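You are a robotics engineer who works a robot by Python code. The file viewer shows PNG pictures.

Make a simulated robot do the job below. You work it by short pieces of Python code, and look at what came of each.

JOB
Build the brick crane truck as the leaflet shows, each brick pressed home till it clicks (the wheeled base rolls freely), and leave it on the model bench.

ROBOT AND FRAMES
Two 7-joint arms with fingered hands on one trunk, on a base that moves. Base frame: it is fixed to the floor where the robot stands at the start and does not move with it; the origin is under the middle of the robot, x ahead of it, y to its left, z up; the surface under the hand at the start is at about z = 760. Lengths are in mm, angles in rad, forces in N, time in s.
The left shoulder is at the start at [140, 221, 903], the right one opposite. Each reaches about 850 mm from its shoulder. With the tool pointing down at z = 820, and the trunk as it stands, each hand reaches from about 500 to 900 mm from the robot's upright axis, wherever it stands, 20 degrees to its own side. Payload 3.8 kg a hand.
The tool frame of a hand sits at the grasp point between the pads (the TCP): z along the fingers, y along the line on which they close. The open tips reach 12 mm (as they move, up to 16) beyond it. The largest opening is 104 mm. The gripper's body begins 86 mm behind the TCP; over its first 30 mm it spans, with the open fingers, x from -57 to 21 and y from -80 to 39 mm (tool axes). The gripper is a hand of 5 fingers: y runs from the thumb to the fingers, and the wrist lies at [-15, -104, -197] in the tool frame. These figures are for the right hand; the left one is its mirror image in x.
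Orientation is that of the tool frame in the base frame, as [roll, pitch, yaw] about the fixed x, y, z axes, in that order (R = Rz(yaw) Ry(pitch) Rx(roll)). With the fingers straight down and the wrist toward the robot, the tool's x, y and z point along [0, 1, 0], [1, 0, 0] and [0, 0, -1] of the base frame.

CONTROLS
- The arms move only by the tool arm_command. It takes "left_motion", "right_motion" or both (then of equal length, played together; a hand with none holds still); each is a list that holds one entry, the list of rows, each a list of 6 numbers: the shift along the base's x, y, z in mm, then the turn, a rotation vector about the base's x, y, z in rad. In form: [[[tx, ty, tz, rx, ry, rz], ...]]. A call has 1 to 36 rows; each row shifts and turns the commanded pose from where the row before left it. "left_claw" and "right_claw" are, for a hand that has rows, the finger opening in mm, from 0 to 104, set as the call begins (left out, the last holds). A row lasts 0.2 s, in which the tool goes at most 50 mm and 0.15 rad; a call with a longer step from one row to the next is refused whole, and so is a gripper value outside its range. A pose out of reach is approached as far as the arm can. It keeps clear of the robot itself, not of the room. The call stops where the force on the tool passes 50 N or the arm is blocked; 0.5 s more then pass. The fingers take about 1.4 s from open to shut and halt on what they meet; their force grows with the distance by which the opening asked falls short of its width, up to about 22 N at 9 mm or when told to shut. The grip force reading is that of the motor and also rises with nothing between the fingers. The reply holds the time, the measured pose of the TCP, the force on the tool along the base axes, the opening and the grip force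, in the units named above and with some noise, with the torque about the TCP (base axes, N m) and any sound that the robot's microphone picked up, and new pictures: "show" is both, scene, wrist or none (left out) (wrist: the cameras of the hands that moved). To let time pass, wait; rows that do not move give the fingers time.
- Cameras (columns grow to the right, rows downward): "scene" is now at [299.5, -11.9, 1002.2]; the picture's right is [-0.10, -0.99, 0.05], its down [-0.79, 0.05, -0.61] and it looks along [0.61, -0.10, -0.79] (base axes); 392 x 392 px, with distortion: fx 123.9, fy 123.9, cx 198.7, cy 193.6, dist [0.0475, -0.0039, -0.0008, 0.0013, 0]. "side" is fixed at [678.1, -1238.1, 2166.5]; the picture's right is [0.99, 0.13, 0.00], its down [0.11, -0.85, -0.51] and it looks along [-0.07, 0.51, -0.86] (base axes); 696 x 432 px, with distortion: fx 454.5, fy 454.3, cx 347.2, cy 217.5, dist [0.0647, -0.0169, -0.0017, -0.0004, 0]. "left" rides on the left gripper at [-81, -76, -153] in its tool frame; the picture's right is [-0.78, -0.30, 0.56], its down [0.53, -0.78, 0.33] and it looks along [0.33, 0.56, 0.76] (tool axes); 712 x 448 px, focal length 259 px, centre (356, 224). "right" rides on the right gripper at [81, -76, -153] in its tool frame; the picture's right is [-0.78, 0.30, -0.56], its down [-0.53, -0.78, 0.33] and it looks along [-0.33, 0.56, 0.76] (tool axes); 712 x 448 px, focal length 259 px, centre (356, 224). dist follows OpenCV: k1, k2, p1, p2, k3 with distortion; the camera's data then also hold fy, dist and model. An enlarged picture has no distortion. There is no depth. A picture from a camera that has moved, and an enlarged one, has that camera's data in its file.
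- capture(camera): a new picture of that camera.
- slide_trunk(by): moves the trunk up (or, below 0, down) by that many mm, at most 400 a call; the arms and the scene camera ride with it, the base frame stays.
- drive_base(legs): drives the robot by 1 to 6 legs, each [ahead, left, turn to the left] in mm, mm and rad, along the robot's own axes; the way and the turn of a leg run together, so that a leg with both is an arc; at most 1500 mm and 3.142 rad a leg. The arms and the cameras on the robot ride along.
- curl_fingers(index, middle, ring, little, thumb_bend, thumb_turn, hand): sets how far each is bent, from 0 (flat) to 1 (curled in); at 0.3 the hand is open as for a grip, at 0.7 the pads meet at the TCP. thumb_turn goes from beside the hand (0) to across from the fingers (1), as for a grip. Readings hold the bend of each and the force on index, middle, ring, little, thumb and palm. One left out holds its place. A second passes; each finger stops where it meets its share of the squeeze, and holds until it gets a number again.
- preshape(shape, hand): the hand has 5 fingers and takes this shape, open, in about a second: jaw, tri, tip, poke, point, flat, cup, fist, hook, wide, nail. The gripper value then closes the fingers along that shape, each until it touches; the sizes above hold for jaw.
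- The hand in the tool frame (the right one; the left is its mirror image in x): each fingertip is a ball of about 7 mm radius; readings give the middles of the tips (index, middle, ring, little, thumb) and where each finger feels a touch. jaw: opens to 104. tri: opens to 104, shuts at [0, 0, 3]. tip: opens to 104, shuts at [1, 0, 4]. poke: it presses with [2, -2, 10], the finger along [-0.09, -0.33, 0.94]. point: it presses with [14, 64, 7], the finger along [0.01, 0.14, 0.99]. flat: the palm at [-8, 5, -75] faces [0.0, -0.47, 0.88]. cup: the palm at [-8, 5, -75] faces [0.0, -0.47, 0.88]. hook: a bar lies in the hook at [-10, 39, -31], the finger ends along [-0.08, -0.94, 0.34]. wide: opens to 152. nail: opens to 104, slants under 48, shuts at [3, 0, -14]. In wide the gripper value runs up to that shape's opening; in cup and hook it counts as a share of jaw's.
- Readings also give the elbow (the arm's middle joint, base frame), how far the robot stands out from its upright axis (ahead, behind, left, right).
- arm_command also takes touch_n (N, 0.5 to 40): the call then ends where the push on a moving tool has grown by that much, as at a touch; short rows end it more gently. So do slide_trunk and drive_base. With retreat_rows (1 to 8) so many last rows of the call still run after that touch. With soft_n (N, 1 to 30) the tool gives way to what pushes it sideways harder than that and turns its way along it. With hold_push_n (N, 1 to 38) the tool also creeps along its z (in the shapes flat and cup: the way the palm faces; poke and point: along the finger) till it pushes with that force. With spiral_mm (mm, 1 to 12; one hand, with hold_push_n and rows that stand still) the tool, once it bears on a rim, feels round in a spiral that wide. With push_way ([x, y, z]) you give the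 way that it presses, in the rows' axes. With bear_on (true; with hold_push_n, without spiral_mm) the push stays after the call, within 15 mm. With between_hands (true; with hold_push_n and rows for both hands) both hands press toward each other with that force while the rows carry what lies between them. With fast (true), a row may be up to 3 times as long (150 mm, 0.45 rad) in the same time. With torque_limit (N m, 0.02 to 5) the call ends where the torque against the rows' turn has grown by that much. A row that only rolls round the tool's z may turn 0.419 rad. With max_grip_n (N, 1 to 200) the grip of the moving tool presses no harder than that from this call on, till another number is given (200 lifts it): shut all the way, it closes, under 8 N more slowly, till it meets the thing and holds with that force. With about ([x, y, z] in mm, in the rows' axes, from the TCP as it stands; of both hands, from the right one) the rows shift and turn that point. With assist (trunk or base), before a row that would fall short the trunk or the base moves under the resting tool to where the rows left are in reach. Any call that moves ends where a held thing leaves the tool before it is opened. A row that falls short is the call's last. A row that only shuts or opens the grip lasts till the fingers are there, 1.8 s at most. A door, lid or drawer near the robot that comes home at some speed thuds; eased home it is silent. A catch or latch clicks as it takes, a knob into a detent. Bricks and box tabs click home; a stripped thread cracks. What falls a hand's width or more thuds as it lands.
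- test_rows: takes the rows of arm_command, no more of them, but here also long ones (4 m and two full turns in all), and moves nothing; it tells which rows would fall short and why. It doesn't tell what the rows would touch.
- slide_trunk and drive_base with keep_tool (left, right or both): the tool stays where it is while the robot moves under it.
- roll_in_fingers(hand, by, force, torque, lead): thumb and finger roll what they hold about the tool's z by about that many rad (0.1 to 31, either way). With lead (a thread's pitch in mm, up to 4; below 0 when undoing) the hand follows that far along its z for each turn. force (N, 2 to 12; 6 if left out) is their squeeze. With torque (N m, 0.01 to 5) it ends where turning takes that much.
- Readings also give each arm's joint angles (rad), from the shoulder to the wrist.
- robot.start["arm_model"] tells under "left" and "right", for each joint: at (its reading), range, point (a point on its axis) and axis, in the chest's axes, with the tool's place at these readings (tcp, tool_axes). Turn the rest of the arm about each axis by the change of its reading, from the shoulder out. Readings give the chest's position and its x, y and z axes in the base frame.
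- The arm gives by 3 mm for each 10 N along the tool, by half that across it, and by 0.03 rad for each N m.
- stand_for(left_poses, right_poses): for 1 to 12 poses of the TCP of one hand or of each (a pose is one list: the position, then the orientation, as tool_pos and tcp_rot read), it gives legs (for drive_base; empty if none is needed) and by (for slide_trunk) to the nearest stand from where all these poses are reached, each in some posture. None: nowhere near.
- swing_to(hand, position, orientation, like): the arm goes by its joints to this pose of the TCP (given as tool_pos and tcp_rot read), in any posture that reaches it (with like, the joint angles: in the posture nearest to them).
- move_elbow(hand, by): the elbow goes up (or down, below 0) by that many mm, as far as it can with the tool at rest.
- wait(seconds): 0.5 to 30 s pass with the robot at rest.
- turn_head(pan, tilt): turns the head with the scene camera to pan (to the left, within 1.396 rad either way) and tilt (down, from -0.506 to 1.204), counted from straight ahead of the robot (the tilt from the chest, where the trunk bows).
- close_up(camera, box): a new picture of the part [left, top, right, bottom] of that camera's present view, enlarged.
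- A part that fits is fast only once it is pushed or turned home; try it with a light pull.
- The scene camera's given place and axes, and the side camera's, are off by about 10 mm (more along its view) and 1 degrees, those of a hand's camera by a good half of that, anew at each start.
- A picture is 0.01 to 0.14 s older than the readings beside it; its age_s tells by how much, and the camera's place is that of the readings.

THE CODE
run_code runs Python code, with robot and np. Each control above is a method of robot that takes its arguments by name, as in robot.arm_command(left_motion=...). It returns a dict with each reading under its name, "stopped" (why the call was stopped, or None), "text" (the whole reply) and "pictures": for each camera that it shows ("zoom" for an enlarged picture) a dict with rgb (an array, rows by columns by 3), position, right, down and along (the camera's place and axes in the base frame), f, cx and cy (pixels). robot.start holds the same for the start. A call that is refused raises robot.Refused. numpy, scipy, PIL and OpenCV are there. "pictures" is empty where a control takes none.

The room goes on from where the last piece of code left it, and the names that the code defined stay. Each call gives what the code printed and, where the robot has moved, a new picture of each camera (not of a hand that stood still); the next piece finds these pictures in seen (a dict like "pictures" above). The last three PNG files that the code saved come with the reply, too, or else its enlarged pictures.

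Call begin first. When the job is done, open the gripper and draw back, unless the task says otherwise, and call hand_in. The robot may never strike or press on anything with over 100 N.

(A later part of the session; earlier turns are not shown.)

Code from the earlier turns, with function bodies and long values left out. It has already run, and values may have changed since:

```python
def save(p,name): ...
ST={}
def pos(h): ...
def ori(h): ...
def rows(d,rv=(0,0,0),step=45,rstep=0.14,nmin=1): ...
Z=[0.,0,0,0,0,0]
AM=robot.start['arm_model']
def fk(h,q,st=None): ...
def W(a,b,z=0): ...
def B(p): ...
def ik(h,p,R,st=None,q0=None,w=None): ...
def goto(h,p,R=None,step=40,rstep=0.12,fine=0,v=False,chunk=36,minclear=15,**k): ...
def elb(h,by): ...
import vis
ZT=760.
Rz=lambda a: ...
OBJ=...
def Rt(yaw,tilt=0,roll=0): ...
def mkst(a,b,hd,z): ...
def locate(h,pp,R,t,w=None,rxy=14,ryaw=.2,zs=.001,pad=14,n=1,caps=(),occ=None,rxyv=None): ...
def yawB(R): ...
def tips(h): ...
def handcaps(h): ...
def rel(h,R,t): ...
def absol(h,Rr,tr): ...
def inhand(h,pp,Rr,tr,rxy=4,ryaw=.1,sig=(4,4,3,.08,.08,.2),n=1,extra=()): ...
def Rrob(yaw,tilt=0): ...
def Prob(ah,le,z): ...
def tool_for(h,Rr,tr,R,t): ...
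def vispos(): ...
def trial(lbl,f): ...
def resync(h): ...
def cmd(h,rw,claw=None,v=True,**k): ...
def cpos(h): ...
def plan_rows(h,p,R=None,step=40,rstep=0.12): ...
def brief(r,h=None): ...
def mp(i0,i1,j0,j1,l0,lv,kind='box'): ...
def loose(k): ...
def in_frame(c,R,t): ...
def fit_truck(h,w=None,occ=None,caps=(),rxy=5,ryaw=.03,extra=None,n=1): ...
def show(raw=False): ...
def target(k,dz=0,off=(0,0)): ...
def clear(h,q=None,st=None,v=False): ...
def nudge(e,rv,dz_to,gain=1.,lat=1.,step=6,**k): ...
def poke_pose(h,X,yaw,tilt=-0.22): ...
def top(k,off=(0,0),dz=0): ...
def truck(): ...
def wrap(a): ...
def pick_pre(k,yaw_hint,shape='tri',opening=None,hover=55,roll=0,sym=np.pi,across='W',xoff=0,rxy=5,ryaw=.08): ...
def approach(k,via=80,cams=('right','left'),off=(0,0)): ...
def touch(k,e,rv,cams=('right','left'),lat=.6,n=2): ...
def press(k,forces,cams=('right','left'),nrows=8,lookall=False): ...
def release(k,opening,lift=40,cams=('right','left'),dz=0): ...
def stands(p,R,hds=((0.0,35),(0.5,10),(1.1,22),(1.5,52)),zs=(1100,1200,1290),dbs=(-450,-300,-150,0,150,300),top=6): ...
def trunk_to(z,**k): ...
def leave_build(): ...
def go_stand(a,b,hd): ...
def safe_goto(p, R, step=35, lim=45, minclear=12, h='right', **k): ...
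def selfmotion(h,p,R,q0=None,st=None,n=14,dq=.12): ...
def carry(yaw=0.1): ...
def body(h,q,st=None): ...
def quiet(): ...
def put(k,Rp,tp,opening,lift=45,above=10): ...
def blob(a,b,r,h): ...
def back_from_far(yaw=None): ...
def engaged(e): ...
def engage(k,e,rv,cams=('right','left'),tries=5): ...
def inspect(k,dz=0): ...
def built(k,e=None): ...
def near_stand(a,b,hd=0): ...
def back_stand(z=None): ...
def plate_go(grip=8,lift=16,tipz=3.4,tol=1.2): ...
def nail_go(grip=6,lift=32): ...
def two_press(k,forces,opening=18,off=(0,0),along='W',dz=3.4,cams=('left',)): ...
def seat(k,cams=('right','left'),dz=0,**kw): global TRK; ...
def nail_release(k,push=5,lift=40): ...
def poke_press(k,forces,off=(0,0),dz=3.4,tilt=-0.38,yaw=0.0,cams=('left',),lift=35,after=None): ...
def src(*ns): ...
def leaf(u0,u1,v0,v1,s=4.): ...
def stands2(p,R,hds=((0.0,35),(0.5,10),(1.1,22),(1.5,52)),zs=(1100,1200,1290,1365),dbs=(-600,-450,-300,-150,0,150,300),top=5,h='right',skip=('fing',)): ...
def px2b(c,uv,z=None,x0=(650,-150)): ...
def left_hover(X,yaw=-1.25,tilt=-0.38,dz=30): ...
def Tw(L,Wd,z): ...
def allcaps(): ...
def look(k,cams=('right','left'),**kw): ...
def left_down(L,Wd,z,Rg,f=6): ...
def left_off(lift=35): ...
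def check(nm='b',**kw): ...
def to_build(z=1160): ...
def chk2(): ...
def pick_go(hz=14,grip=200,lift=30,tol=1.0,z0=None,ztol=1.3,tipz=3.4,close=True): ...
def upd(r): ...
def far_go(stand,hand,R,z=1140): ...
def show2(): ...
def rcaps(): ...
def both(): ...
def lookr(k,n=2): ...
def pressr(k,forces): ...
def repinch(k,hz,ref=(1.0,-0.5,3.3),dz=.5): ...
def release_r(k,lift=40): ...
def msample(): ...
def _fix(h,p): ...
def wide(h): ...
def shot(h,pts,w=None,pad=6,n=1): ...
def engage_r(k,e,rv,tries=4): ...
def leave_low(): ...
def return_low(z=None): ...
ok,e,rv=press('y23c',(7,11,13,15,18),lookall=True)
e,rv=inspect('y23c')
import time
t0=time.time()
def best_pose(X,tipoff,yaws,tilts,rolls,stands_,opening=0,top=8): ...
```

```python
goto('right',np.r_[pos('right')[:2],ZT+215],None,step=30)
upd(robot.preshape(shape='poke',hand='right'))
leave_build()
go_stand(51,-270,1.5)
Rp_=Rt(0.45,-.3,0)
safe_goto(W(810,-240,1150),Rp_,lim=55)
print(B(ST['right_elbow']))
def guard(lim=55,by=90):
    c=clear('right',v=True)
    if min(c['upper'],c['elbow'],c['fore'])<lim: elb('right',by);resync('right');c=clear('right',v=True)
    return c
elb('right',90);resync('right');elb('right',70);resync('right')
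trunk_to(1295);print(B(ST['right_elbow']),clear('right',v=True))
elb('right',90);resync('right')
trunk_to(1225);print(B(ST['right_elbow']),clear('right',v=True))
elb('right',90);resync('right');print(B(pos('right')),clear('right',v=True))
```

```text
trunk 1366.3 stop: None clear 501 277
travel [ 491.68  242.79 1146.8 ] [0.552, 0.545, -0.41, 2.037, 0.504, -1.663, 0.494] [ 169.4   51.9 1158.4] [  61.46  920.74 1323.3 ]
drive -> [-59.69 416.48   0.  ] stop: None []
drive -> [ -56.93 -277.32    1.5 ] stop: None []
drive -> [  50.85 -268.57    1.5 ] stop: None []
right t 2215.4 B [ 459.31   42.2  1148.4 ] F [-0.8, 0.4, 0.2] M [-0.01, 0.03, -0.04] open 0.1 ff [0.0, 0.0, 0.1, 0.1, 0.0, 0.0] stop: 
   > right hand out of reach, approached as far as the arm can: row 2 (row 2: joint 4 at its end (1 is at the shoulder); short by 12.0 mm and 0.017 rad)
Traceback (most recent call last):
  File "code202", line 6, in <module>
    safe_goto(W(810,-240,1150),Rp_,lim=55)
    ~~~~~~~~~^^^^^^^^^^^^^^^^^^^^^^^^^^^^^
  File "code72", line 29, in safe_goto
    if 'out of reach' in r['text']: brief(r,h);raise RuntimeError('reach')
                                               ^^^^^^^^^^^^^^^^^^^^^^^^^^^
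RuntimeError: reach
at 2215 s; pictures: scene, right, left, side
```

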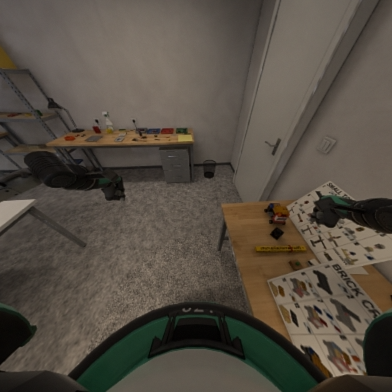

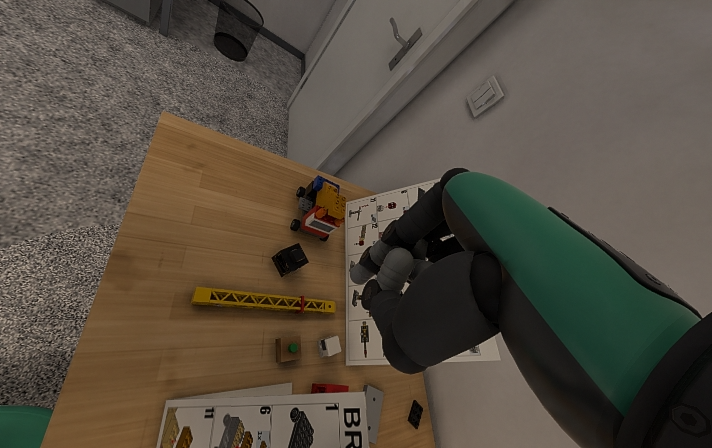

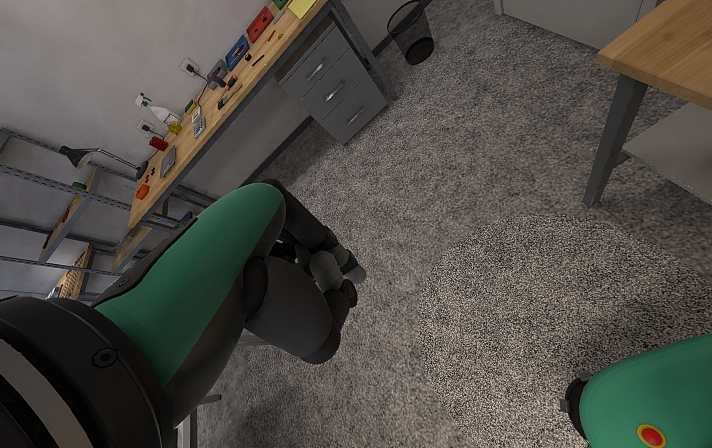

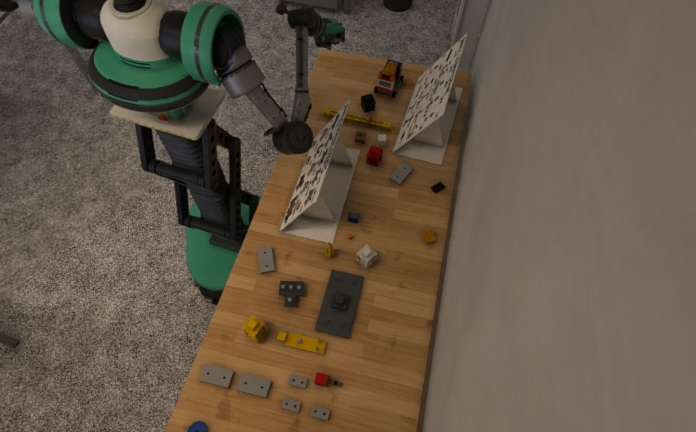

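```python
resync('right')
safe_goto(W(640,20,1160),None,lim=55)
safe_goto(W(800,-200,1160),Rp_,lim=55)
print(B(ST['right_elbow']))
def guard(lim=55,by=90):
    c=clear('right',v=True)
    if min(c['upper'],c['elbow'],c['fore'])<lim: elb('right',by);resync('right');c=clear('right',v=True)
    return c
elb('right',60);resync('right');elb('right',90);resync('right')
```

```text
right at [ 639.54   18.16 1158.2 ] {'upper': 107, 'elbow': 82, 'fore': 115, 'wrist': 260, 'palm': 204, 'cam': 241, 'fing': 153} [-0.349, 0.71, 0.946, 2.049, 0.874, -1.45, -0.016]
right at [ 798.06 -199.23 1160.  ] {'upper': 125, 'elbow': 100, 'fore': 125, 'wrist': 247, 'palm': 168, 'cam': 242, 'fing': 134} [-0.44, 0.433, 1.45, 1.962, 0.614, -1.286, 0.021]
[ 414.7  -392.65 1136.1 ]
None [-0.831, 0.482, 1.421, 1.963, 0.763, -1.084, 0.288] [ 415.78 -464.92 1199.3 ] 134
None [1.283, 0.424, 1.684, 1.963, -0.41, -1.45, -1.351] [ 435.8   -44.88 1291.9 ] 134
at 2226 s; pictures: scene, right, side
```

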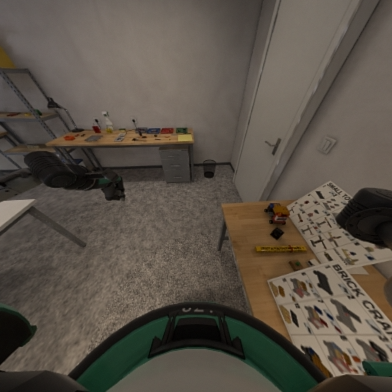

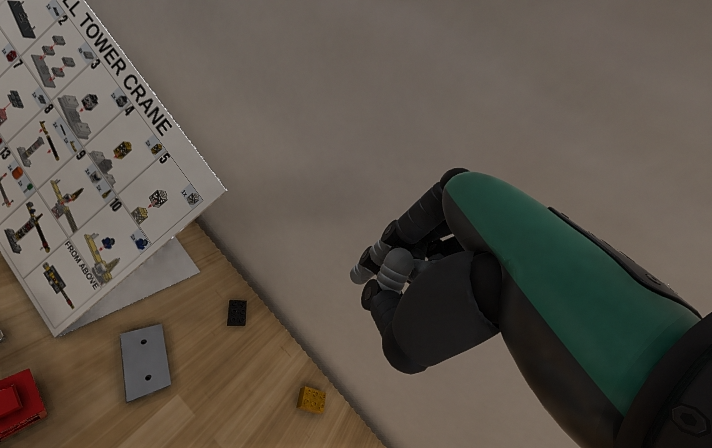

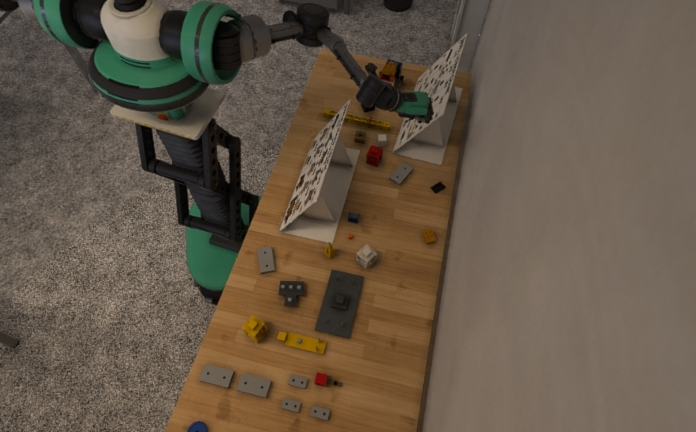

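```python
quiet()
print(np.round(AM['right']['range'],2).tolist())
for i,q in selfmotion('right',pos('right'),ori('right'),n=22)[::2]:
    print(i,q.round(2),B(fk('right',q)[0][3]).round(0),clear('right',q))
st=mkst(51,-268,1.5,1225);X=OBJ['blkp23'][2]+[0,0,14]
print('final')
for i,q in selfmotion('right',X-Rp_.apply([1,0,4]),Rp_,st=st,q0=[-.8,1.,1.2,1.3,1.4,-1.,0],n=26)[::2]:
    c=clear('right',q,st,v=True);print(i,q.round(2),B(fk('right',q,st)[0][3]).round(0),c['upper'],c['elbow'],c['fore'])
```

```text
[[-1.15, 2.97], [-0.4, 2.57], [-2.57, 2.57], [0.03, 2.51], [-2.86, 2.86], [-2.01, 2.01], [-3.0, 3.0]]
-9 [ 2.86  0.61  1.67  1.96 -0.9  -0.64 -2.43] [ 467. -225. 1577.] 134
-7 [ 2.51  0.58  1.71  1.96 -0.87 -0.84 -2.18] [ 464. -151. 1546.] 134
-5 [ 2.15  0.53  1.72  1.96 -0.79 -1.05 -1.95] [ 459.  -89. 1490.] 134
-3 [ 1.8   0.49  1.72  1.96 -0.66 -1.24 -1.72] [ 450.  -49. 1415.] 134
-1 [ 1.45  0.44  1.7   1.96 -0.5  -1.39 -1.48] [ 440.  -39. 1331.] 134
1 [ 1.12  0.41  1.67  1.96 -0.31 -1.5  -1.22] [ 430.  -58. 1249.] 134
3 [ 0.79  0.39  1.62  1.96 -0.11 -1.56 -0.95] [ 421. -104. 1180.] 124
5 [ 0.46  0.38  1.57  1.96  0.11 -1.56 -0.68] [ 414. -171. 1131.] 96
7 [ 0.13  0.39  1.52  1.96  0.31 -1.5  -0.41] [ 410. -252. 1108.] 86
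9 [-0.21  0.41  1.48  1.96  0.5  -1.39 -0.15] [ 410. -337. 1113.] 90
11 [-0.55  0.44  1.44  1.96  0.66 -1.23  0.1 ] [ 413. -415. 1149.] 108
13 [-0.9   0.49  1.42  1.96  0.79 -1.05  0.33] [ 419. -476. 1210.] 134
final
-14 [ 1.2   0.92  2.54  0.95 -0.4  -0.71 -1.88] [ 525. -134. 1131.] 54 29 21
-12 [ 1.    0.76  2.31  0.95 -0.2  -0.76 -1.62] [ 500. -125. 1089.] 28 3 -12
-10 [ 0.78  0.64  2.07  0.95  0.   -0.78 -1.35] [ 477. -137. 1047.] 24 0 -27
-8 [ 0.55  0.56  1.83  0.95  0.2  -0.76 -1.09] [ 460. -168. 1013.] 22 -2 -26
-6 [ 0.31  0.53  1.57  0.95  0.4  -0.71 -0.83] [ 451. -211.  993.] 19 -5 -27
-4 [ 0.07  0.56  1.32  0.95  0.58 -0.62 -0.56] [ 453. -260.  990.] 17 -7 -31
-2 [-0.16  0.63  1.08  0.95  0.74 -0.51 -0.29] [ 465. -305. 1005.] 14 -10 -31
0 [-0.37  0.75  0.84  0.95  0.85 -0.38  0.  ] [ 484. -338. 1035.] 12 -12 -34
2 [-0.55  0.89  0.64  0.95  0.87 -0.25  0.35] [ 505. -353. 1070.] 12 -12 -26
4 [-0.67  1.    0.5   0.95  0.73 -0.17  0.74] [ 520. -353. 1097.] 24 0 -1
6 [-0.74  1.07  0.41  0.95  0.49 -0.13  1.14] [ 529. -349. 1113.] 36 11 13
8 [-0.78  1.12  0.35  0.95  0.21 -0.11  1.52] [ 535. -345. 1123.] 45 20 22
10 [-0.82  1.16  0.3   0.95 -0.08 -0.11  1.89] [ 540. -341. 1132.] 53 28 29
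12 [-0.85  1.21  0.24  0.95 -0.37 -0.12  2.27] [ 544. -335. 1141.] 61 36 36
14 [-0.89  1.27  0.17  0.95 -0.63 -0.15  2.66] [ 550. -326. 1152.] 71 46 44
at 2226 s; pictures: none, as the robot has not moved
```

```python
def elb_out(by,h='right'):
    # lift the elbow on the outer side only by as much as that side allows
    q0=np.array(ST[h+'_joint angles']);z0=fk(h,q0)[0][3][2];best=0;rg=np.array(AM[h]['range'])
    S=selfmotion(h,pos(h),ori(h),n=16,dq=.06);side=Rz(ST['robot x, y, heading'][2]).apply([0,-1,0]);fwd=Rz(ST['robot x, y, heading'][2]).apply([1,0,0])
    P0=fk(h,q0)[0];ax=P0[5]-P0[1];out=np.cross(ax,[0,0,1]);out/=np.linalg.norm(out)
    for sg in (1,-1):
        T=[(abs(i),fk(h,q)[0][3],q) for i,q in S if i*sg>0];T.sort(key=lambda t:t[0])
        for i,Pe,q in T:
            if min((q-rg[:,0]).min(),(rg[:,1]-q).min())<.06 or (Pe-P0[1])@out<15: break
            best=max(best,Pe[2]-z0)
    b=min(by,best-4)
    if b>8: elb(h,float(b));resync(h)
    else: print('no lift',best)
elb('right',-250);resync('right')
safe_goto(W(840,-210,1080),Rp_,lim=-99,minclear=35);print(B(ST['right_elbow']))
elb_out(60)
safe_goto(W(860,-200,990),Rp_,lim=-99,minclear=35);print(B(ST['right_elbow']))
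elb_out(120);print(clear('right',v=True))
```

```text
None [0.124, 0.386, 1.517, 1.963, 0.311, -1.499, -0.401] [ 412.15 -253.61 1110.6 ] 86
right at [ 839.95 -211.09 1081.2 ] {'upper': 115, 'elbow': 90, 'fore': 86, 'wrist': 196, 'palm': 126, 'cam': 190, 'fing': 92} [0.11, 0.36, 1.569, 1.719, 0.367, -1.243, -0.525]
[ 399.21 -257.22 1103.4 ]
no lift 0
right at [ 860.73 -199.5   990.3 ] {'upper': 117, 'elbow': 92, 'fore': 51, 'wrist': 149, 'palm': 105, 'cam': 145, 'fing': 71} [0.105, 0.344, 1.555, 1.457, 0.405, -0.99, -0.623]
[ 398.16 -256.85 1099.7 ]
no lift 0
{'upper': 117, 'elbow': 92, 'fore': 51, 'wrist': 149, 'palm': 105, 'cam': 145, 'fing': 71}
at 2231 s; pictures: scene, right, side
```

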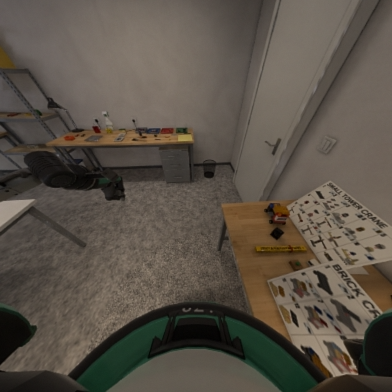

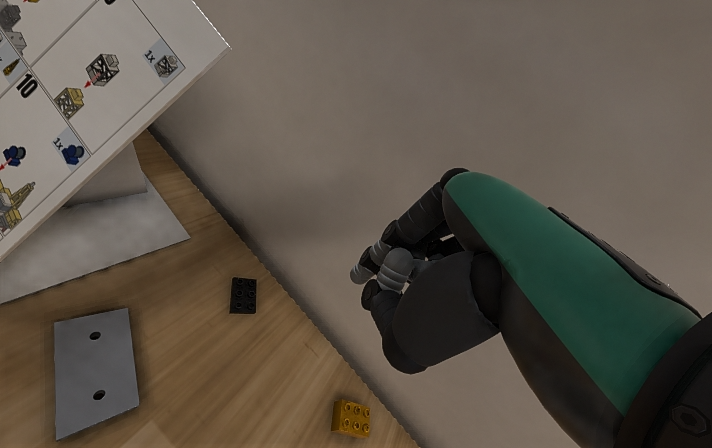

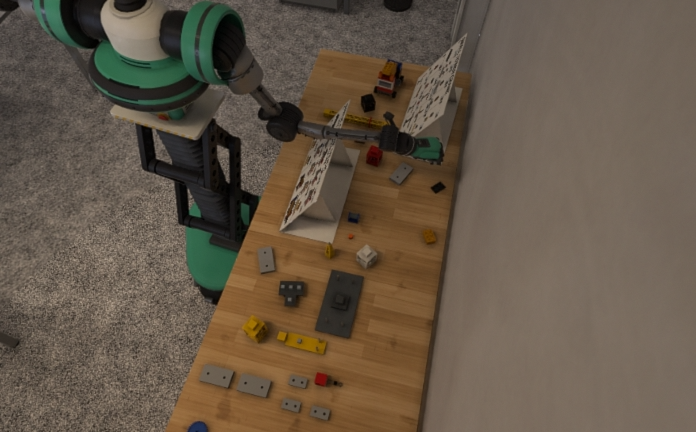

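```python
elb('right',35);resync('right');print(clear('right',v=True))
if B(ST['right_elbow'])[1]<-265:
    elb_out(150);print(clear('right',v=True))
quiet()
```

```text
None [0.492, 0.38, 1.792, 1.459, 0.185, -1.087, -0.988] [ 417.87 -170.06 1133.2 ] 67
{'upper': 121, 'elbow': 96, 'fore': 67, 'wrist': 149, 'palm': 106, 'cam': 144, 'fing': 72}
at 2232 s; pictures: scene, side
```

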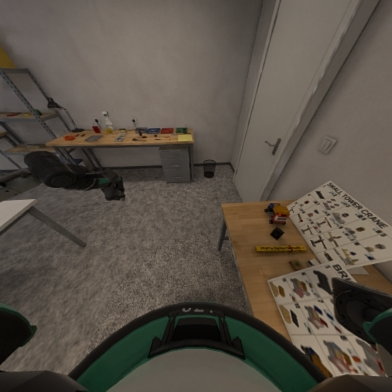

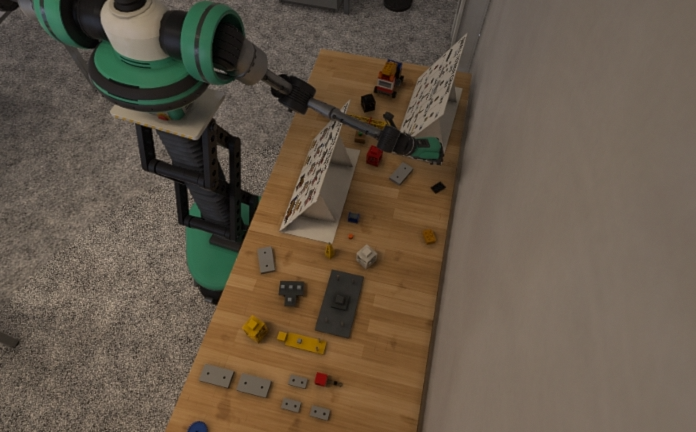

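```python
quiet()
for nm,p,st in (('hover',W(820,-220,1050),None),('final',X-Rp_.apply([1,0,4]),mkst(51,-268,1.5,1235))):
    for q0 in ([0.2,1.6,-1.2,1.3,1.2,-0.5,1.2],[-.9,1.2,.5,1.3,2.,-.6,-.5]):
        print(nm,q0)
        for i,q in selfmotion('right',p,Rp_,st=st,q0=q0,n=18)[::3]:
            c=clear('right',q,st,v=True);print('  ',i,q.round(2),B(fk('right',q,st)[0][3]).round(0),c['upper'],c['elbow'],c['fore'])
```

```text
hover [0.2, 1.6, -1.2, 1.3, 1.2, -0.5, 1.2]
   -5 [ 1.84  2.55 -2.01  1.76  0.69 -0.49  0.74] [ 440. -506. 1293.] 238 213 169
   -2 [ 1.51  2.42 -2.03  1.76  0.43 -0.35  1.29] [ 468. -495. 1365.] 296 271 179
   1 [ 1.26  2.34 -2.    1.76  0.07 -0.3   1.85] [ 487. -471. 1410.] 335 310 179
   4 [ 1.01  2.27 -1.94  1.76 -0.3  -0.32  2.41] [ 502. -439. 1445.] 358 343 179
   7 [ 0.65  2.19 -1.83  1.76 -0.6  -0.41  2.93] [ 518. -390. 1478.] 371 374 179
hover [-0.9, 1.2, 0.5, 1.3, 2.0, -0.6, -0.5]
   -18 [ 2.01  0.83  1.99  1.76 -0.6  -1.02 -2.17] [ 516. -128. 1431.] 346 327 179
   -15 [ 1.49  0.64  2.03  1.76 -0.4  -1.21 -1.8 ] [ 483.  -75. 1335.] 263 238 178
   -12 [ 1.01  0.46  1.95  1.76 -0.14 -1.32 -1.39] [ 440.  -82. 1224.] 173 148 144
   -9 [ 0.55  0.32  1.79  1.76  0.14 -1.32 -0.97] [ 401. -152. 1133.] 133 108 96
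   -6 [ 0.08  0.27  1.59  1.76  0.41 -1.2  -0.56] [ 378. -265. 1092.] 132 107 77
   -3 [-0.4   0.3   1.39  1.76  0.62 -1.   -0.16] [ 379. -385. 1115.] 142 117 89
   0 [-0.87  0.43  1.22  1.76  0.74 -0.74  0.26] [ 404. -474. 1193.] 170 145 129
final [0.2, 1.6, -1.2, 1.3, 1.2, -0.5, 1.2]
   -18 [ 0.93  0.75  2.31  0.9  -0.16 -0.74 -1.59] [ 497. -134. 1089.] 30 5 -14
   -15 [ 0.61  0.59  1.93  0.9   0.15 -0.74 -1.2 ] [ 467. -161. 1034.] 26 1 -30
   -12 [ 0.27  0.55  1.54  0.9   0.45 -0.66 -0.81] [ 453. -221. 1004.] 23 -1 -29
   -9 [-0.07  0.61  1.15  0.9   0.71 -0.52 -0.42] [ 462. -288. 1010.] 18 -6 -27
   -6 [-0.38  0.78  0.78  0.9   0.89 -0.33  0.02] [ 488. -336. 1049.] 15 -9 -30
   -3 [-0.59  0.97  0.48  0.9   0.81 -0.17  0.57] [ 516. -348. 1094.] 23 -1 -4
   0 [-0.67  1.07  0.34  0.9   0.45 -0.11  1.16] [ 529. -344. 1116.] 39 14 15
   3 [-0.72  1.13  0.25  0.9   0.02 -0.09  1.72] [ 536. -339. 1128.] 50 25 25
   6 [-0.75  1.19  0.16  0.9  -0.41 -0.11  2.29] [ 542. -332. 1140.] 60 35 34
   9 [-0.77  1.29 -0.01  0.9  -0.78 -0.16  2.86] [ 551. -317. 1157.] 76 51 47
final [-0.9, 1.2, 0.5, 1.3, 2.0, -0.6, -0.5]
   -14 [ 1.08  0.87  2.51  0.9  -0.32 -0.71 -1.8 ] [ 516. -137. 1121.] 47 22 11
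   -11 [ 0.79  0.66  2.13  0.9  -0.01 -0.75 -1.41] [ 482. -142. 1061.] 27 2 -31
   -8 [ 0.45  0.56  1.75  0.9   0.29 -0.71 -1.02] [ 458. -187. 1016.] 25 0 -29
   -5 [ 0.11  0.56  1.35  0.9   0.57 -0.6  -0.63] [ 454. -253. 1002.] 21 -3 -26
   -2 [-0.22  0.68  0.97  0.9   0.81 -0.43 -0.23] [ 473. -315. 1025.] 16 -8 -31
   1 [-0.5   0.87  0.62  0.9   0.9  -0.24  0.26] [ 503. -346. 1072.] 14 -10 -23
   4 [-0.64  1.02  0.4   0.9   0.66 -0.13  0.85] [ 523. -346. 1107.] 31 6 7
   7 [-0.7   1.1   0.3   0.9   0.25 -0.1   1.43] [ 532. -342. 1122.] 44 19 20
   10 [-0.73  1.16  0.21  0.9  -0.19 -0.1   1.99] [ 538. -336. 1134.] 54 29 29
   13 [-0.76  1.23  0.1   0.9  -0.6  -0.12  2.56] [ 545. -327. 1147.] 66 41 39
at 2232 s; pictures: none, as the robot has not moved
```

```python
quiet();t0=time.time()
def branch_eval(p,R,st):
    S=selfmotion('right',p,R,st=st,q0=[-.3,.8,1.,1.1,1.,-.9,-.5],n=16,dq=.14);rg=np.array(AM['right']['range']);best=None
    for i,q in S:
        P=fk('right',q,st)[0];out=np.cross(P[5]-P[1],[0,0,1]);out/=np.linalg.norm(out)
        if (P[3]-P[1])@out<0 or min((q-rg[:,0]).min(),(rg[:,1]-q).min())<.1: continue
        if best is None or P[3][2]>best[0]: best=(P[3][2],q)
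    if best is None: return None
    return clear('right',best[1],st,v=True),best
out=[]
for (b,z) in ((-130,1220),(-270,1230),(-270,1270),(-400,1220)):
    st=mkst(51,b,1.5,z);sh=st['chest position']+np.array(st['chest axes']).T@[39.6,-221,0]
    for y,ti,ro in ((0,-.15,0),(0,-.3,0),(.4,-.15,-.1),(.4,-.4,0),(.8,-.3,-.15),(.8,-.15,-.3),(.8,-.4,0),(1.2,-.3,-.3),(1.2,-.15,-.35),(-.3,-.2,.1)):
        R=Rt(y,ti,ro);p=X-R.apply([1,0,4]);d=np.linalg.norm(p+R.apply([-15,-104,-197])-sh)
        if d>603: continue
        o=branch_eval(p,R,st)
        if o: c,(ez,q)=o;out.append((min(c['upper'],c['elbow'],c['fore']),min(c['wrist'],c['palm'],c['cam'],c['fing']),b,z,y,ti,ro,int(d),int(ez),q.round(2).tolist()))
out.sort(key=lambda t:-(min(t[0],60)+1.5*min(t[1],25)))
for o in out[:14]: print(o)
print(time.time()-t0)
```

```text
(77, 18, -270, 1230, 0.4, -0.15, -0.1, 585, 1188, [0.57, 1.52, -1.7, 0.89, 0.23, -0.11, 2.26])
(65, 18, -270, 1230, 0.8, -0.15, -0.3, 586, 1170, [-0.75, 1.41, -0.13, 0.89, -0.78, -0.05, 2.6])
(45, 27, -270, 1230, 0.4, -0.4, 0, 575, 1161, [-0.82, 1.34, -0.1, 0.98, -0.66, -0.37, 2.89])
(40, 27, -400, 1220, 0.4, -0.4, 0, 592, 1150, [0.99, 1.34, -2.04, 0.83, -0.15, -0.36, 2.72])
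(75, 1, -270, 1230, 0, -0.15, 0, 582, 1188, [0.97, 1.5, -2.05, 0.92, 0.89, -0.35, 1.95])
(61, 1, -270, 1230, 0, -0.3, 0, 571, 1185, [0.7, 1.51, -1.78, 1.01, 0.42, -0.51, 2.39])
(21, 27, -270, 1270, 0.4, -0.4, 0, 599, 1138, [-0.43, 1.12, -0.18, 0.75, -0.91, -0.25, 2.78])
(56, 1, -270, 1270, 0, -0.3, 0, 594, 1187, [0.85, 1.31, -2.19, 0.8, 0.48, -0.42, 2.58])
(67, -4, -270, 1230, -0.3, -0.2, 0.1, 581, 1184, [1.11, 1.46, -2.19, 0.93, 0.9, -0.55, 2.24])
(21, 18, -130, 1220, 0.8, -0.15, -0.3, 584, 1128, [-1.04, 0.97, 0.65, 0.9, 2.37, -0.2, -1.18])
(14, 18, -130, 1220, 0.4, -0.15, -0.1, 579, 1119, [-0.98, 0.93, 0.72, 0.94, 1.35, -0.27, 0.12])
(35, 1, -400, 1220, 0, -0.3, 0, 602, 1146, [1.21, 1.2, -2.28, 0.71, 0.89, -0.53, 2.05])
(6, 17, -270, 1230, 0.8, -0.3, -0.15, 594, 1108, [-0.64, 1.06, 0.36, 0.8, 2.69, -0.17, -1.41])
(-6, 17, -130, 1220, 0.8, -0.3, -0.15, 602, 1093, [-0.83, 0.88, 0.73, 0.71, 2.69, -0.45, -1.62])
8.054508447647095
at 2232 s; pictures: none, as the robot has not moved
```

```python
quiet()
def scan(p,R,st,lab=''):
    sh=st['chest position']+np.array(st['chest axes']).T@[39.6,-221,0];d=np.linalg.norm(p+R.apply([-15,-104,-197])-sh)
    if d>618: print(lab,'d',int(d));return
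    S=selfmotion('right',p,R,st=st,q0=[.1,.7,.8,.8,.8,-.9,-.5],n=14,dq=.14);o=[]
    for i,q in S[::3]:
        c=clear('right',q,st,v=True);P=fk('right',q,st)[0];out=np.cross(P[5]-P[1],[0,0,1]);out/=np.linalg.norm(out)
        o.append((int((P[3]-P[1])@out),int(P[3][2]),min(c['upper'],c['elbow'],c['fore'])))
    print(lab,'d',int(d),o,{k:c[k] for k in ('wrist','palm','cam')})
for b,z in ((-250,1300),(-250,1335),(-100,1300)):
    for y,ti in ((0.1,0),(.45,0),(.2,-.12)):
        R=Rt(y,ti);scan(X-R.apply([14,64,0]),R,mkst(51,b,1.5,z),str((b,z,y,ti)))
```

```text
(-250, 1300, 0.1, 0) d 580 [(-107, 1174, 37), (-102, 1107, -12), (-43, 1060, -32), (38, 1058, -37), (100, 1103, -6), (109, 1169, 44), (75, 1215, 73), (52, 1229, 81)] {'wrist': 81, 'palm': 97, 'cam': 39}
(-250, 1300, 0.45, 0) d 598 [(-86, 1152, 36), (-68, 1101, -5), (-14, 1073, -23), (48, 1085, -16), (84, 1128, 17), (79, 1175, 55), (61, 1197, 71)] {'wrist': 81, 'palm': 80, 'cam': 65}
(-250, 1300, 0.2, -0.12) d 578 [(-115, 1143, 5), (-93, 1081, -32), (-24, 1045, -31), (56, 1055, -34), (108, 1103, -18), (112, 1161, 27), (83, 1200, 53), (54, 1218, 63)] {'wrist': 60, 'palm': 104, 'cam': 47}
(-250, 1335, 0.1, 0) d 602 [(-79, 1167, 29), (-61, 1123, -2), (-9, 1101, -17), (47, 1113, -6), (78, 1152, 25), (71, 1193, 56), (47, 1216, 69), (24, 1225, 74)] {'wrist': 81, 'palm': 97, 'cam': 39}
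(-250, 1335, 0.45, 0) d 619
(-250, 1335, 0.2, -0.12) d 600 [(-81, 1145, 3), (-53, 1106, -21), (1, 1090, -28), (55, 1106, -21), (81, 1143, 7), (76, 1178, 34), (56, 1200, 48), (34, 1212, 55)] {'wrist': 60, 'palm': 104, 'cam': 47}
(-100, 1300, 0.1, 0) d 583 [(-101, 1111, 2), (-46, 1063, -35), (33, 1059, -32), (95, 1101, -16), (107, 1167, 31), (72, 1215, 64), (55, 1224, 71), (47, 1228, 74)] {'wrist': 81, 'palm': 97, 'cam': 39}
(-100, 1300, 0.45, 0) d 613 [(-43, 1118, 12), (-11, 1100, -4), (25, 1105, -2), (49, 1127, 13), (52, 1154, 32)] {'wrist': 81, 'palm': 80, 'cam': 65}
(-100, 1300, 0.2, -0.12) d 585 [(-97, 1102, -14), (-43, 1057, -37), (33, 1055, -30), (93, 1094, -27), (104, 1151, 7), (94, 1176, 24), (87, 1184, 30), (81, 1191, 35)] {'wrist': 60, 'palm': 104, 'cam': 47}
at 2232 s; pictures: none, as the robot has not moved
```

```python
safe_goto(W(780,-220,1140),Rt(0.3),lim=-99,minclear=35)
upd(robot.preshape(shape='point',hand='right'));print(ST['right_fingertips'])
p=pos('right');R=ori('right')
q,er=ik('right',p,R,q0=[-.75,.7,1.3,1.8,.8,-1.3,.3]);print(q.round(2),er,B(fk('right',q)[0][3]),ST['right_joint angles'])
q0=np.array(ST['right_joint angles'])
print([ (clear('right',q0+(q-q0)*u),B(fk('right',q0+(q-q0)*u)[1]).round(0).tolist()) for u in (.25,.5,.75)])
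r=upd(robot.swing_to(hand='right',position=[float(x) for x in p],orientation=[float(x) for x in R.as_euler('xyz')],like=[float(x) for x in q]));resync('right')
print(r['stopped'],ST['right_joint angles'],B(ST['right_elbow']),clear('right',v=True))
```

```text
right at [ 779.44 -218.8  1140.8 ] {'upper': 126, 'elbow': 101, 'fore': 133, 'wrist': 234, 'palm': 164, 'cam': 261, 'fing': 144} [0.616, 0.443, 1.517, 1.887, -0.297, -1.709, -0.648]
[[13.7, 63.9, -0.8], [-10.1, -7.4, -54.8], [-25.7, -10.6, -58.0], [-38.0, -11.2, -60.3], [18.8, 33.0, -26.8]]
[-0.8   0.59  1.43  1.89  0.76 -1.44  0.4 ] 0.00012710073019374927 [ 444.93 -448.7  1204.08] [0.616, 0.443, 1.517, 1.887, -0.297, -1.709, -0.648]
[(76, [804.0, -236.0, 1155.0]), (73, [813.0, -236.0, 1165.0]), (90, [804.0, -226.0, 1161.0])]
None [-0.749, 0.579, 1.426, 1.89, 0.728, -1.459, 0.37] [ 444.39 -444.64 1195.7 ] {'upper': 147, 'elbow': 122, 'fore': 155, 'wrist': 236, 'palm': 166, 'cam': 260, 'fing': 130}
at 2240 s; pictures: scene, right, side
```

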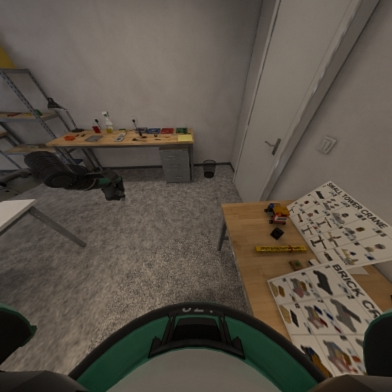

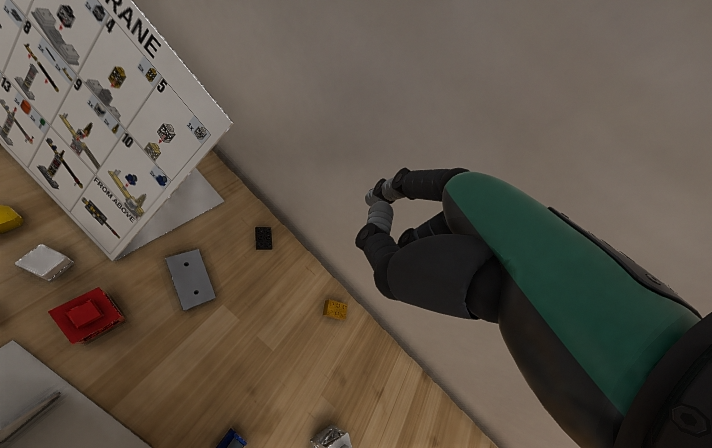

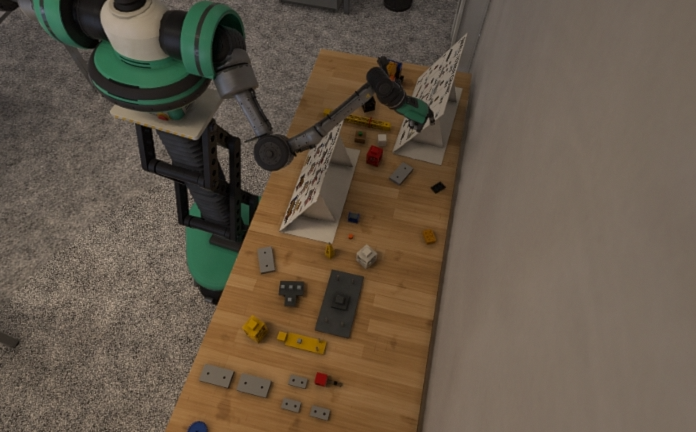

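```python
def ggoto(p,R,step=30,lim=62,minclear=28,hand_min=8,**k):
    for it in range(60):
        rw=plan_rows('right',p,R,step,.12);last=len(rw)<=1
        r=cmd('right',rw[:1],v=False,**k)
        if r['stopped'] or 'out of reach' in r['text']: brief(r,'right');raise RuntimeError('stopped')
        c=clear('right',v=True);m=min(c['upper'],c['elbow'],c['fore'])
        if m<lim: elb_out(120);c=clear('right',v=True);m=min(c['upper'],c['elbow'],c['fore'])
        if m<minclear or min(c.values())<hand_min: print(c);raise RuntimeError('clearance')
        if last: break
    print('at',B(pos('right')),c,ST['right_joint angles'],B(ST['right_elbow']).round(0))
Rq=Rt(0.3);TIP=np.array([14,64,-.5])
ggoto(X-Rq.apply(TIP)+W(-15,-15,230),Rq,step=40)
elb_out(120)
trunk_to(1305);print(clear('right',v=True));elb_out(120)
ggoto(X-Rq.apply(TIP)+W(-5,-5,70),Rq)
cmd('right',[Z]*2,v=False)
pp,R,t=OBJ['blkp23']
R,t,c,sc,info=locate('right',pp,R,t,rxy=7,ryaw=.1,zs=.7,pad=20)
OBJ['blkp23']=(pp,R,t);print(B(t),wrap(yawB(R)+np.pi/2),sc,info);save(vis.draw(c,[OBJ['blkp23']],g=.5),'a.png')
```

```text
at [ 840.6  -185.19 1003.6 ] {'upper': 127, 'elbow': 102, 'fore': 117, 'wrist': 174, 'palm': 104, 'cam': 176, 'fing': 69} [-0.604, 0.661, 1.1, 1.456, 0.623, -1.073, 0.351] [ 463. -401. 1185.]
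None [-1.093, 0.862, 1.026, 1.459, 0.888, -0.826, 0.674] [ 496.68 -437.3  1272.4 ] 68
trunk 1305.4 stop: None clear 695 52
{'upper': 77, 'elbow': 52, 'fore': 56, 'wrist': 164, 'palm': 102, 'cam': 145, 'fing': 67}
None [-1.068, 0.85, 1.038, 1.457, 0.895, -0.831, 0.648] [ 495.63 -436.23 1210.  ] 67
None [-0.99, 0.972, 0.731, 1.246, 0.899, -0.6, 0.764] [ 518.02 -403.05 1205.3 ] 62
at [ 850.92 -174.67  843.7 ] {'upper': 115, 'elbow': 90, 'fore': 77, 'wrist': 144, 'palm': 91, 'cam': 93, 'fing': 56} [-0.867, 0.981, 0.62, 1.15, 0.885, -0.562, 0.752] [ 516. -390. 1191.]
[ 910.85 -138.78  760.66] -0.7189026996832153 0.71 [(291, 0.99)]
at 2252 s; pictures: scene, right, left, side, a.png
```

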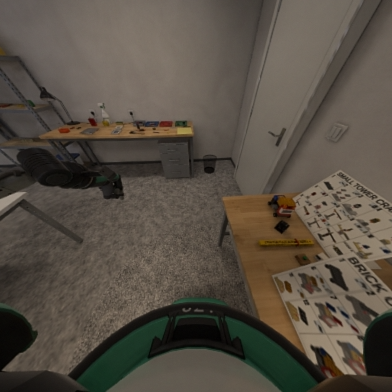

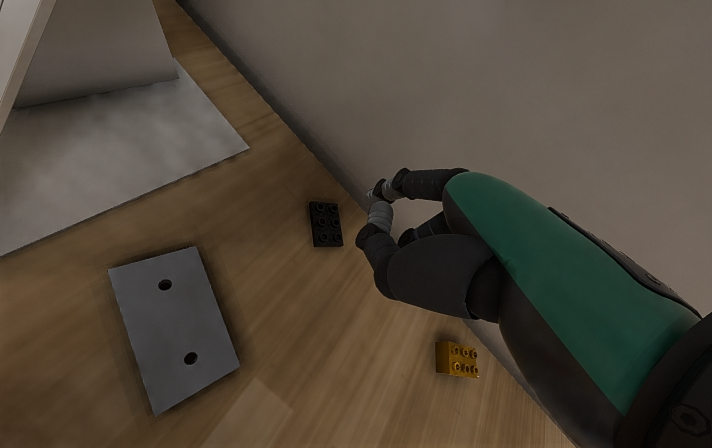

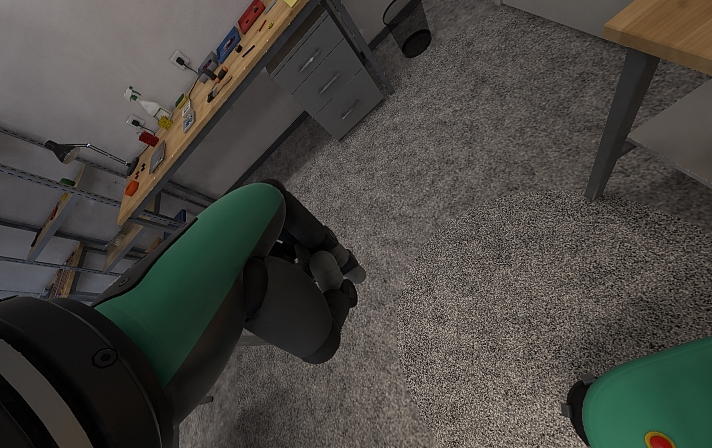

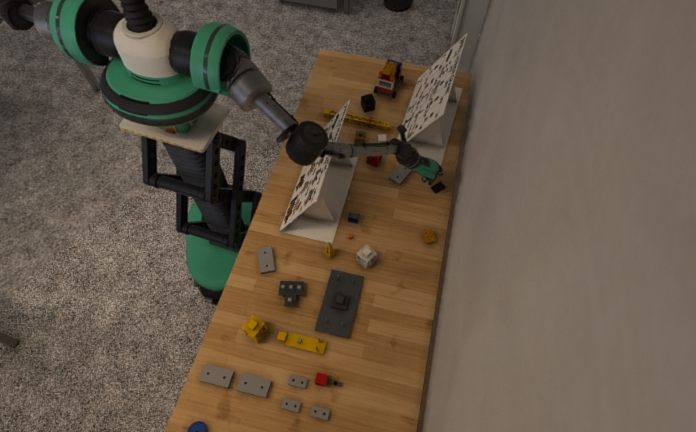

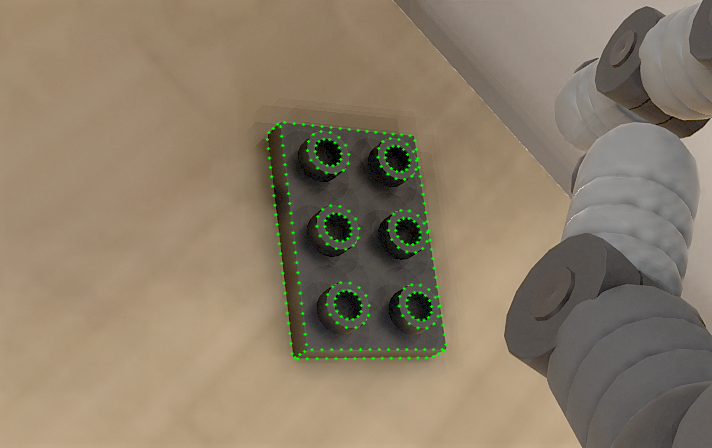

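```python
def drag(k,nest,path,Rq,f=3,seg=25):
    pp,R,t=OBJ[k];zt=pp[0]['lv']*6.4
    cands=[t+R.apply([s*nest,0,0]) for s in (1,-1)];d0=W(*path[0],0)
    Xn=max(cands,key=lambda x:(x-t)@d0)+[0,0,zt+7.5]
    tip=np.array(ST['right_fingertips'][0])
    ggoto(Xn-Rq.apply(tip)+[0,0,22],Rq,step=20)
    cmd('right',[Z]*2,v=False)
    R1,t1,c,sc,info=locate('right',pp,R,t,rxy=4,ryaw=.03,zs=.7);Xn=Xn+(t1-t);print(B(t1),info)
    ggoto(Xn-Rq.apply(np.array(ST['right_fingertips'][0]))+[0,0,7],Rq,step=10)
    r=cmd('right',rows([0,0,-14],step=1.5),touch_n=2)
    r=cmd('right',[Z]*5,hold_push_n=f,push_way=[0,0,-1]);print('tip off',B(tips('right')[0]-Xn))
    tot=np.zeros(3)
    for d in path:
        D=W(d[0],d[1],0);n=int(np.ceil(np.linalg.norm(D)/seg))
        for i in range(n):
            r=cmd('right',rows(D/n,step=5),hold_push_n=f,push_way=[0,0,-1],v=False);tot+=D/n
            c=clear('right',v=True);m=min(c['upper'],c['elbow'],c['fore']);print('  ',B(pos('right')).round(0),r['right_wrist_force'],m)
            if r['stopped']: brief(r,'right');raise RuntimeError('stopped')
            if m<45: elb_out(100)
            if m<25: raise RuntimeError('clear')
    cmd('right',[Z]*4,hold_push_n=1,push_way=[0,0,-1],v=False)
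    cmd('right',rows([0,0,20],step=5),v=False);ggoto(pos('right')+[0,0,35],None);cmd('right',[Z]*2,v=False)
    R,t,c,sc,info=locate('right',pp,R,t1+tot,rxy=12,ryaw=.6,zs=.7,pad=24)
    OBJ[k]=(pp,R,t);print(k,B(t),wrap(yawB(R)+np.pi/2),sc,info);save(vis.draw(c,[OBJ[k]],g=.5),'a.png')
drag('blkp23',8,[(-45,-55),(-30,-55)],Rq)
```

```text
None [-0.983, 1.422, -0.054, 1.026, 0.901, -0.152, 1.534] [ 559.32 -316.26 1254.8 ] 56
at [ 851.76 -174.15  797.5 ] {'upper': 157, 'elbow': 132, 'fore': 94, 'wrist': 105, 'palm': 91, 'cam': 81, 'fing': 56} [-0.717, 1.374, -0.269, 0.962, 0.983, -0.154, 1.384] [ 556. -313. 1238.]
[ 911.54 -138.07  760.78] [(282, 0.91)]
at [ 850.74 -174.79  783.  ] {'upper': 138, 'elbow': 113, 'fore': 79, 'wrist': 89, 'palm': 92, 'cam': 74, 'fing': 57} [-0.569, 1.307, -0.349, 0.895, 1.026, -0.159, 1.269] [ 549. -314. 1218.]
right t 2259.8 B [ 851.64 -174.77  771.8 ] F [-0.6, -0.2, 0.7] M [0.04, -0.1, -0.02] open 0.0 ff [1.8, 0.1, 0.1, 0.0, 0.0, 0.0] stop: stopped in row 9 (right hand): the force on the tool changed by as much as was asked; the commanded pose now lies on the row's line, as far along as the tool got
right t 2261.2 B [ 851.74 -174.76  770.9 ] F [0.0, -0.8, 2.4] M [0.11, -0.19, -0.03] open 96.0 ff [3.9, 0.1, 0.0, 0.1, 0.0, 0.0] stop: 
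tip off [ 1.46  0.31 -2.7 ]
   [ 836. -193.  769.] [1.4, 1.2, 3.2] 61
   [ 821. -210.  772.] [1.1, 0.5, 3.5] 54
   [ 805. -229.  772.] [0.6, 0.8, 4.1] 43
None [-1.044, 1.112, 0.211, 1.147, 0.394, -0.227, 1.677] [ 525.71 -387.02 1219.2 ] 47
   [ 795. -247.  771.] [1.3, 0.3, 3.8] 40
no lift 0
   [ 784. -265.  771.] [-0.1, 1.7, 2.4] 33
no lift 0
   [ 775. -285.  771.] [0.7, 1.0, 2.6] 21
no lift 0
Traceback (most recent call last):
  File "code212", line 25, in <module>
    drag('blkp23',8,[(-45,-55),(-30,-55)],Rq)
    ~~~~^^^^^^^^^^^^^^^^^^^^^^^^^^^^^^^^^^^^^
  File "code212", line 20, in drag
    if m<25: raise RuntimeError('clear')
             ^^^^^^^^^^^^^^^^^^^^^^^^^^^
RuntimeError: clear
at 2271 s; pictures: scene, right, side, 4029_zoom.png
```

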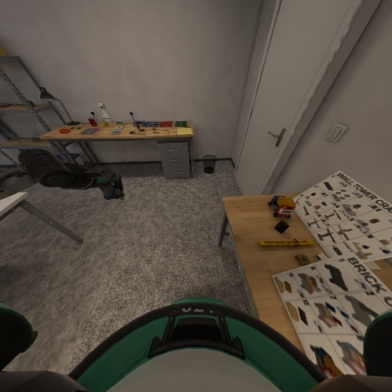

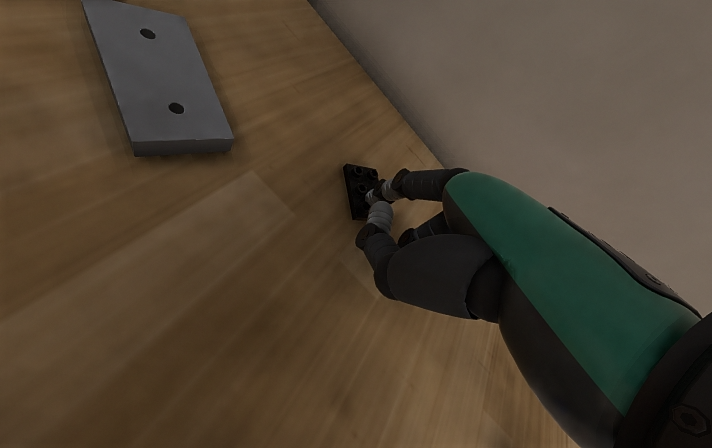

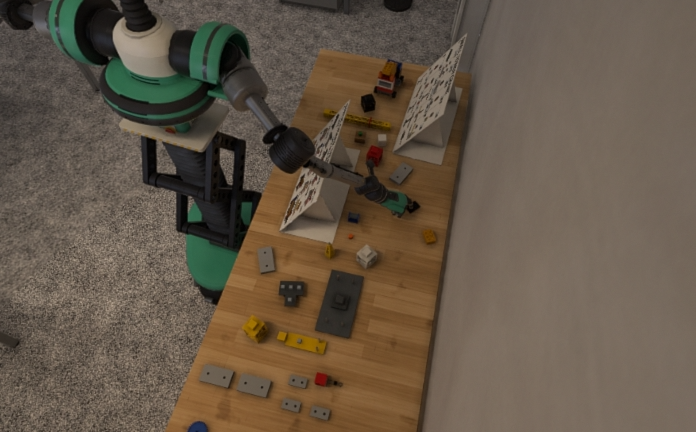

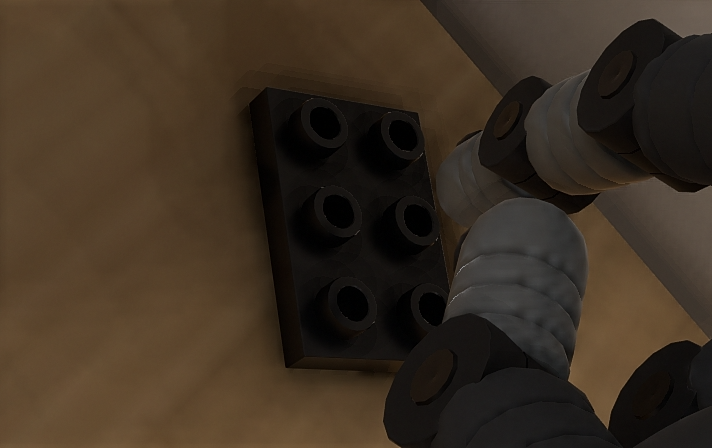

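```python
print(clear('right',v=True),ST['right_joint angles'],B(ST['right_elbow']),B(fk('right',ST['right_joint angles'])[0][5]))
tipnow=tips('right')[0]
cmd('right',rows([0,0,18],step=6),v=False);print(clear('right',v=True))
cmd('right',rows(W(25,0,35),step=22),v=False);print(clear('right',v=True));elb_out(100)
cmd('right',[Z]*2,v=False)
pp,R,t=OBJ['blkp23']
R,t,c,sc,info=locate('right',pp,R,np.r_[tipnow[:2],ZT]+W(5,6,0),rxy=12,ryaw=.5,zs=.7,pad=24)
OBJ['blkp23']=(pp,R,t);print(B(t),wrap(yawB(R)+np.pi/2),sc,info);save(vis.draw(c,[OBJ['blkp23']],g=.5),'a.png')
y=wrap(yawB(R)+np.pi/2)
for b,z in ((-268,1305),(-268,1260),(-380,1260)):
    scan(t+[0,0,-7],Rt(y),mkst(51,b,1.5,z),str((b,z)))
Xb=OBJ['y23d'][2]+[0,0,27]
for y in (.1,.4,.8):
    scan(Xb-Rt(y).apply(TIP),Rt(y),mkst(51,-268,1.5,1305),'brick %s'%y)
```

```text
{'upper': 145, 'elbow': 120, 'fore': 21, 'wrist': 77, 'palm': 95, 'cam': 62, 'fing': 127} [-1.178, 0.881, 0.442, 1.285, 0.351, -0.236, 1.492] [ 493.65 -442.64 1213.3 ] [ 676.74 -331.81  967.24]
{'upper': 144, 'elbow': 119, 'fore': 21, 'wrist': 74, 'palm': 90, 'cam': 77, 'fing': 126}
{'upper': 146, 'elbow': 121, 'fore': 46, 'wrist': 92, 'palm': 108, 'cam': 103, 'fing': 125}
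no lift 0
[ 833.43 -249.37  760.85] -0.7044597371775421 0.7 [(291, 0.96)]
(-268, 1305) d 594 [(-92, 1150, 14), (-84, 1107, -18), (-39, 1070, -33), (25, 1066, -35), (77, 1097, -16), (92, 1147, 23), (71, 1186, 52), (46, 1204, 61), (23, 1211, 65)] {'wrist': 61, 'palm': 121, 'cam': 44}
(-268, 1260) d 566 [(-117, 1160, 25), (-128, 1104, -16), (-91, 1038, -33), (-10, 1007, -30), (75, 1027, -31), (125, 1089, -17), (114, 1165, 42), (68, 1207, 68), (54, 1214, 71)] {'wrist': 61, 'palm': 121, 'cam': 44}
(-380, 1260) d 590 [(-85, 1156, 17), (-98, 1117, -12), (-82, 1068, -35), (-30, 1034, -28), (36, 1036, -35), (86, 1073, -23), (98, 1125, 20), (83, 1159, 44), (66, 1177, 53)] {'wrist': 61, 'palm': 121, 'cam': 44}
brick 0.1 d 588 [(-91, 1116, 10), (-36, 1074, -25), (38, 1075, -27), (92, 1118, -2), (97, 1180, 39), (65, 1220, 68), (55, 1226, 72)] {'wrist': 94, 'palm': 82, 'cam': 78}
brick 0.4 d 617 [(37, 1171, 46), (42, 1153, 32), (34, 1131, 17), (9, 1118, 10), (-19, 1121, 14)] {'wrist': 94, 'palm': 78, 'cam': 78}
brick 0.8 d 670
at 2274 s; pictures: scene, right, side, a.png
```

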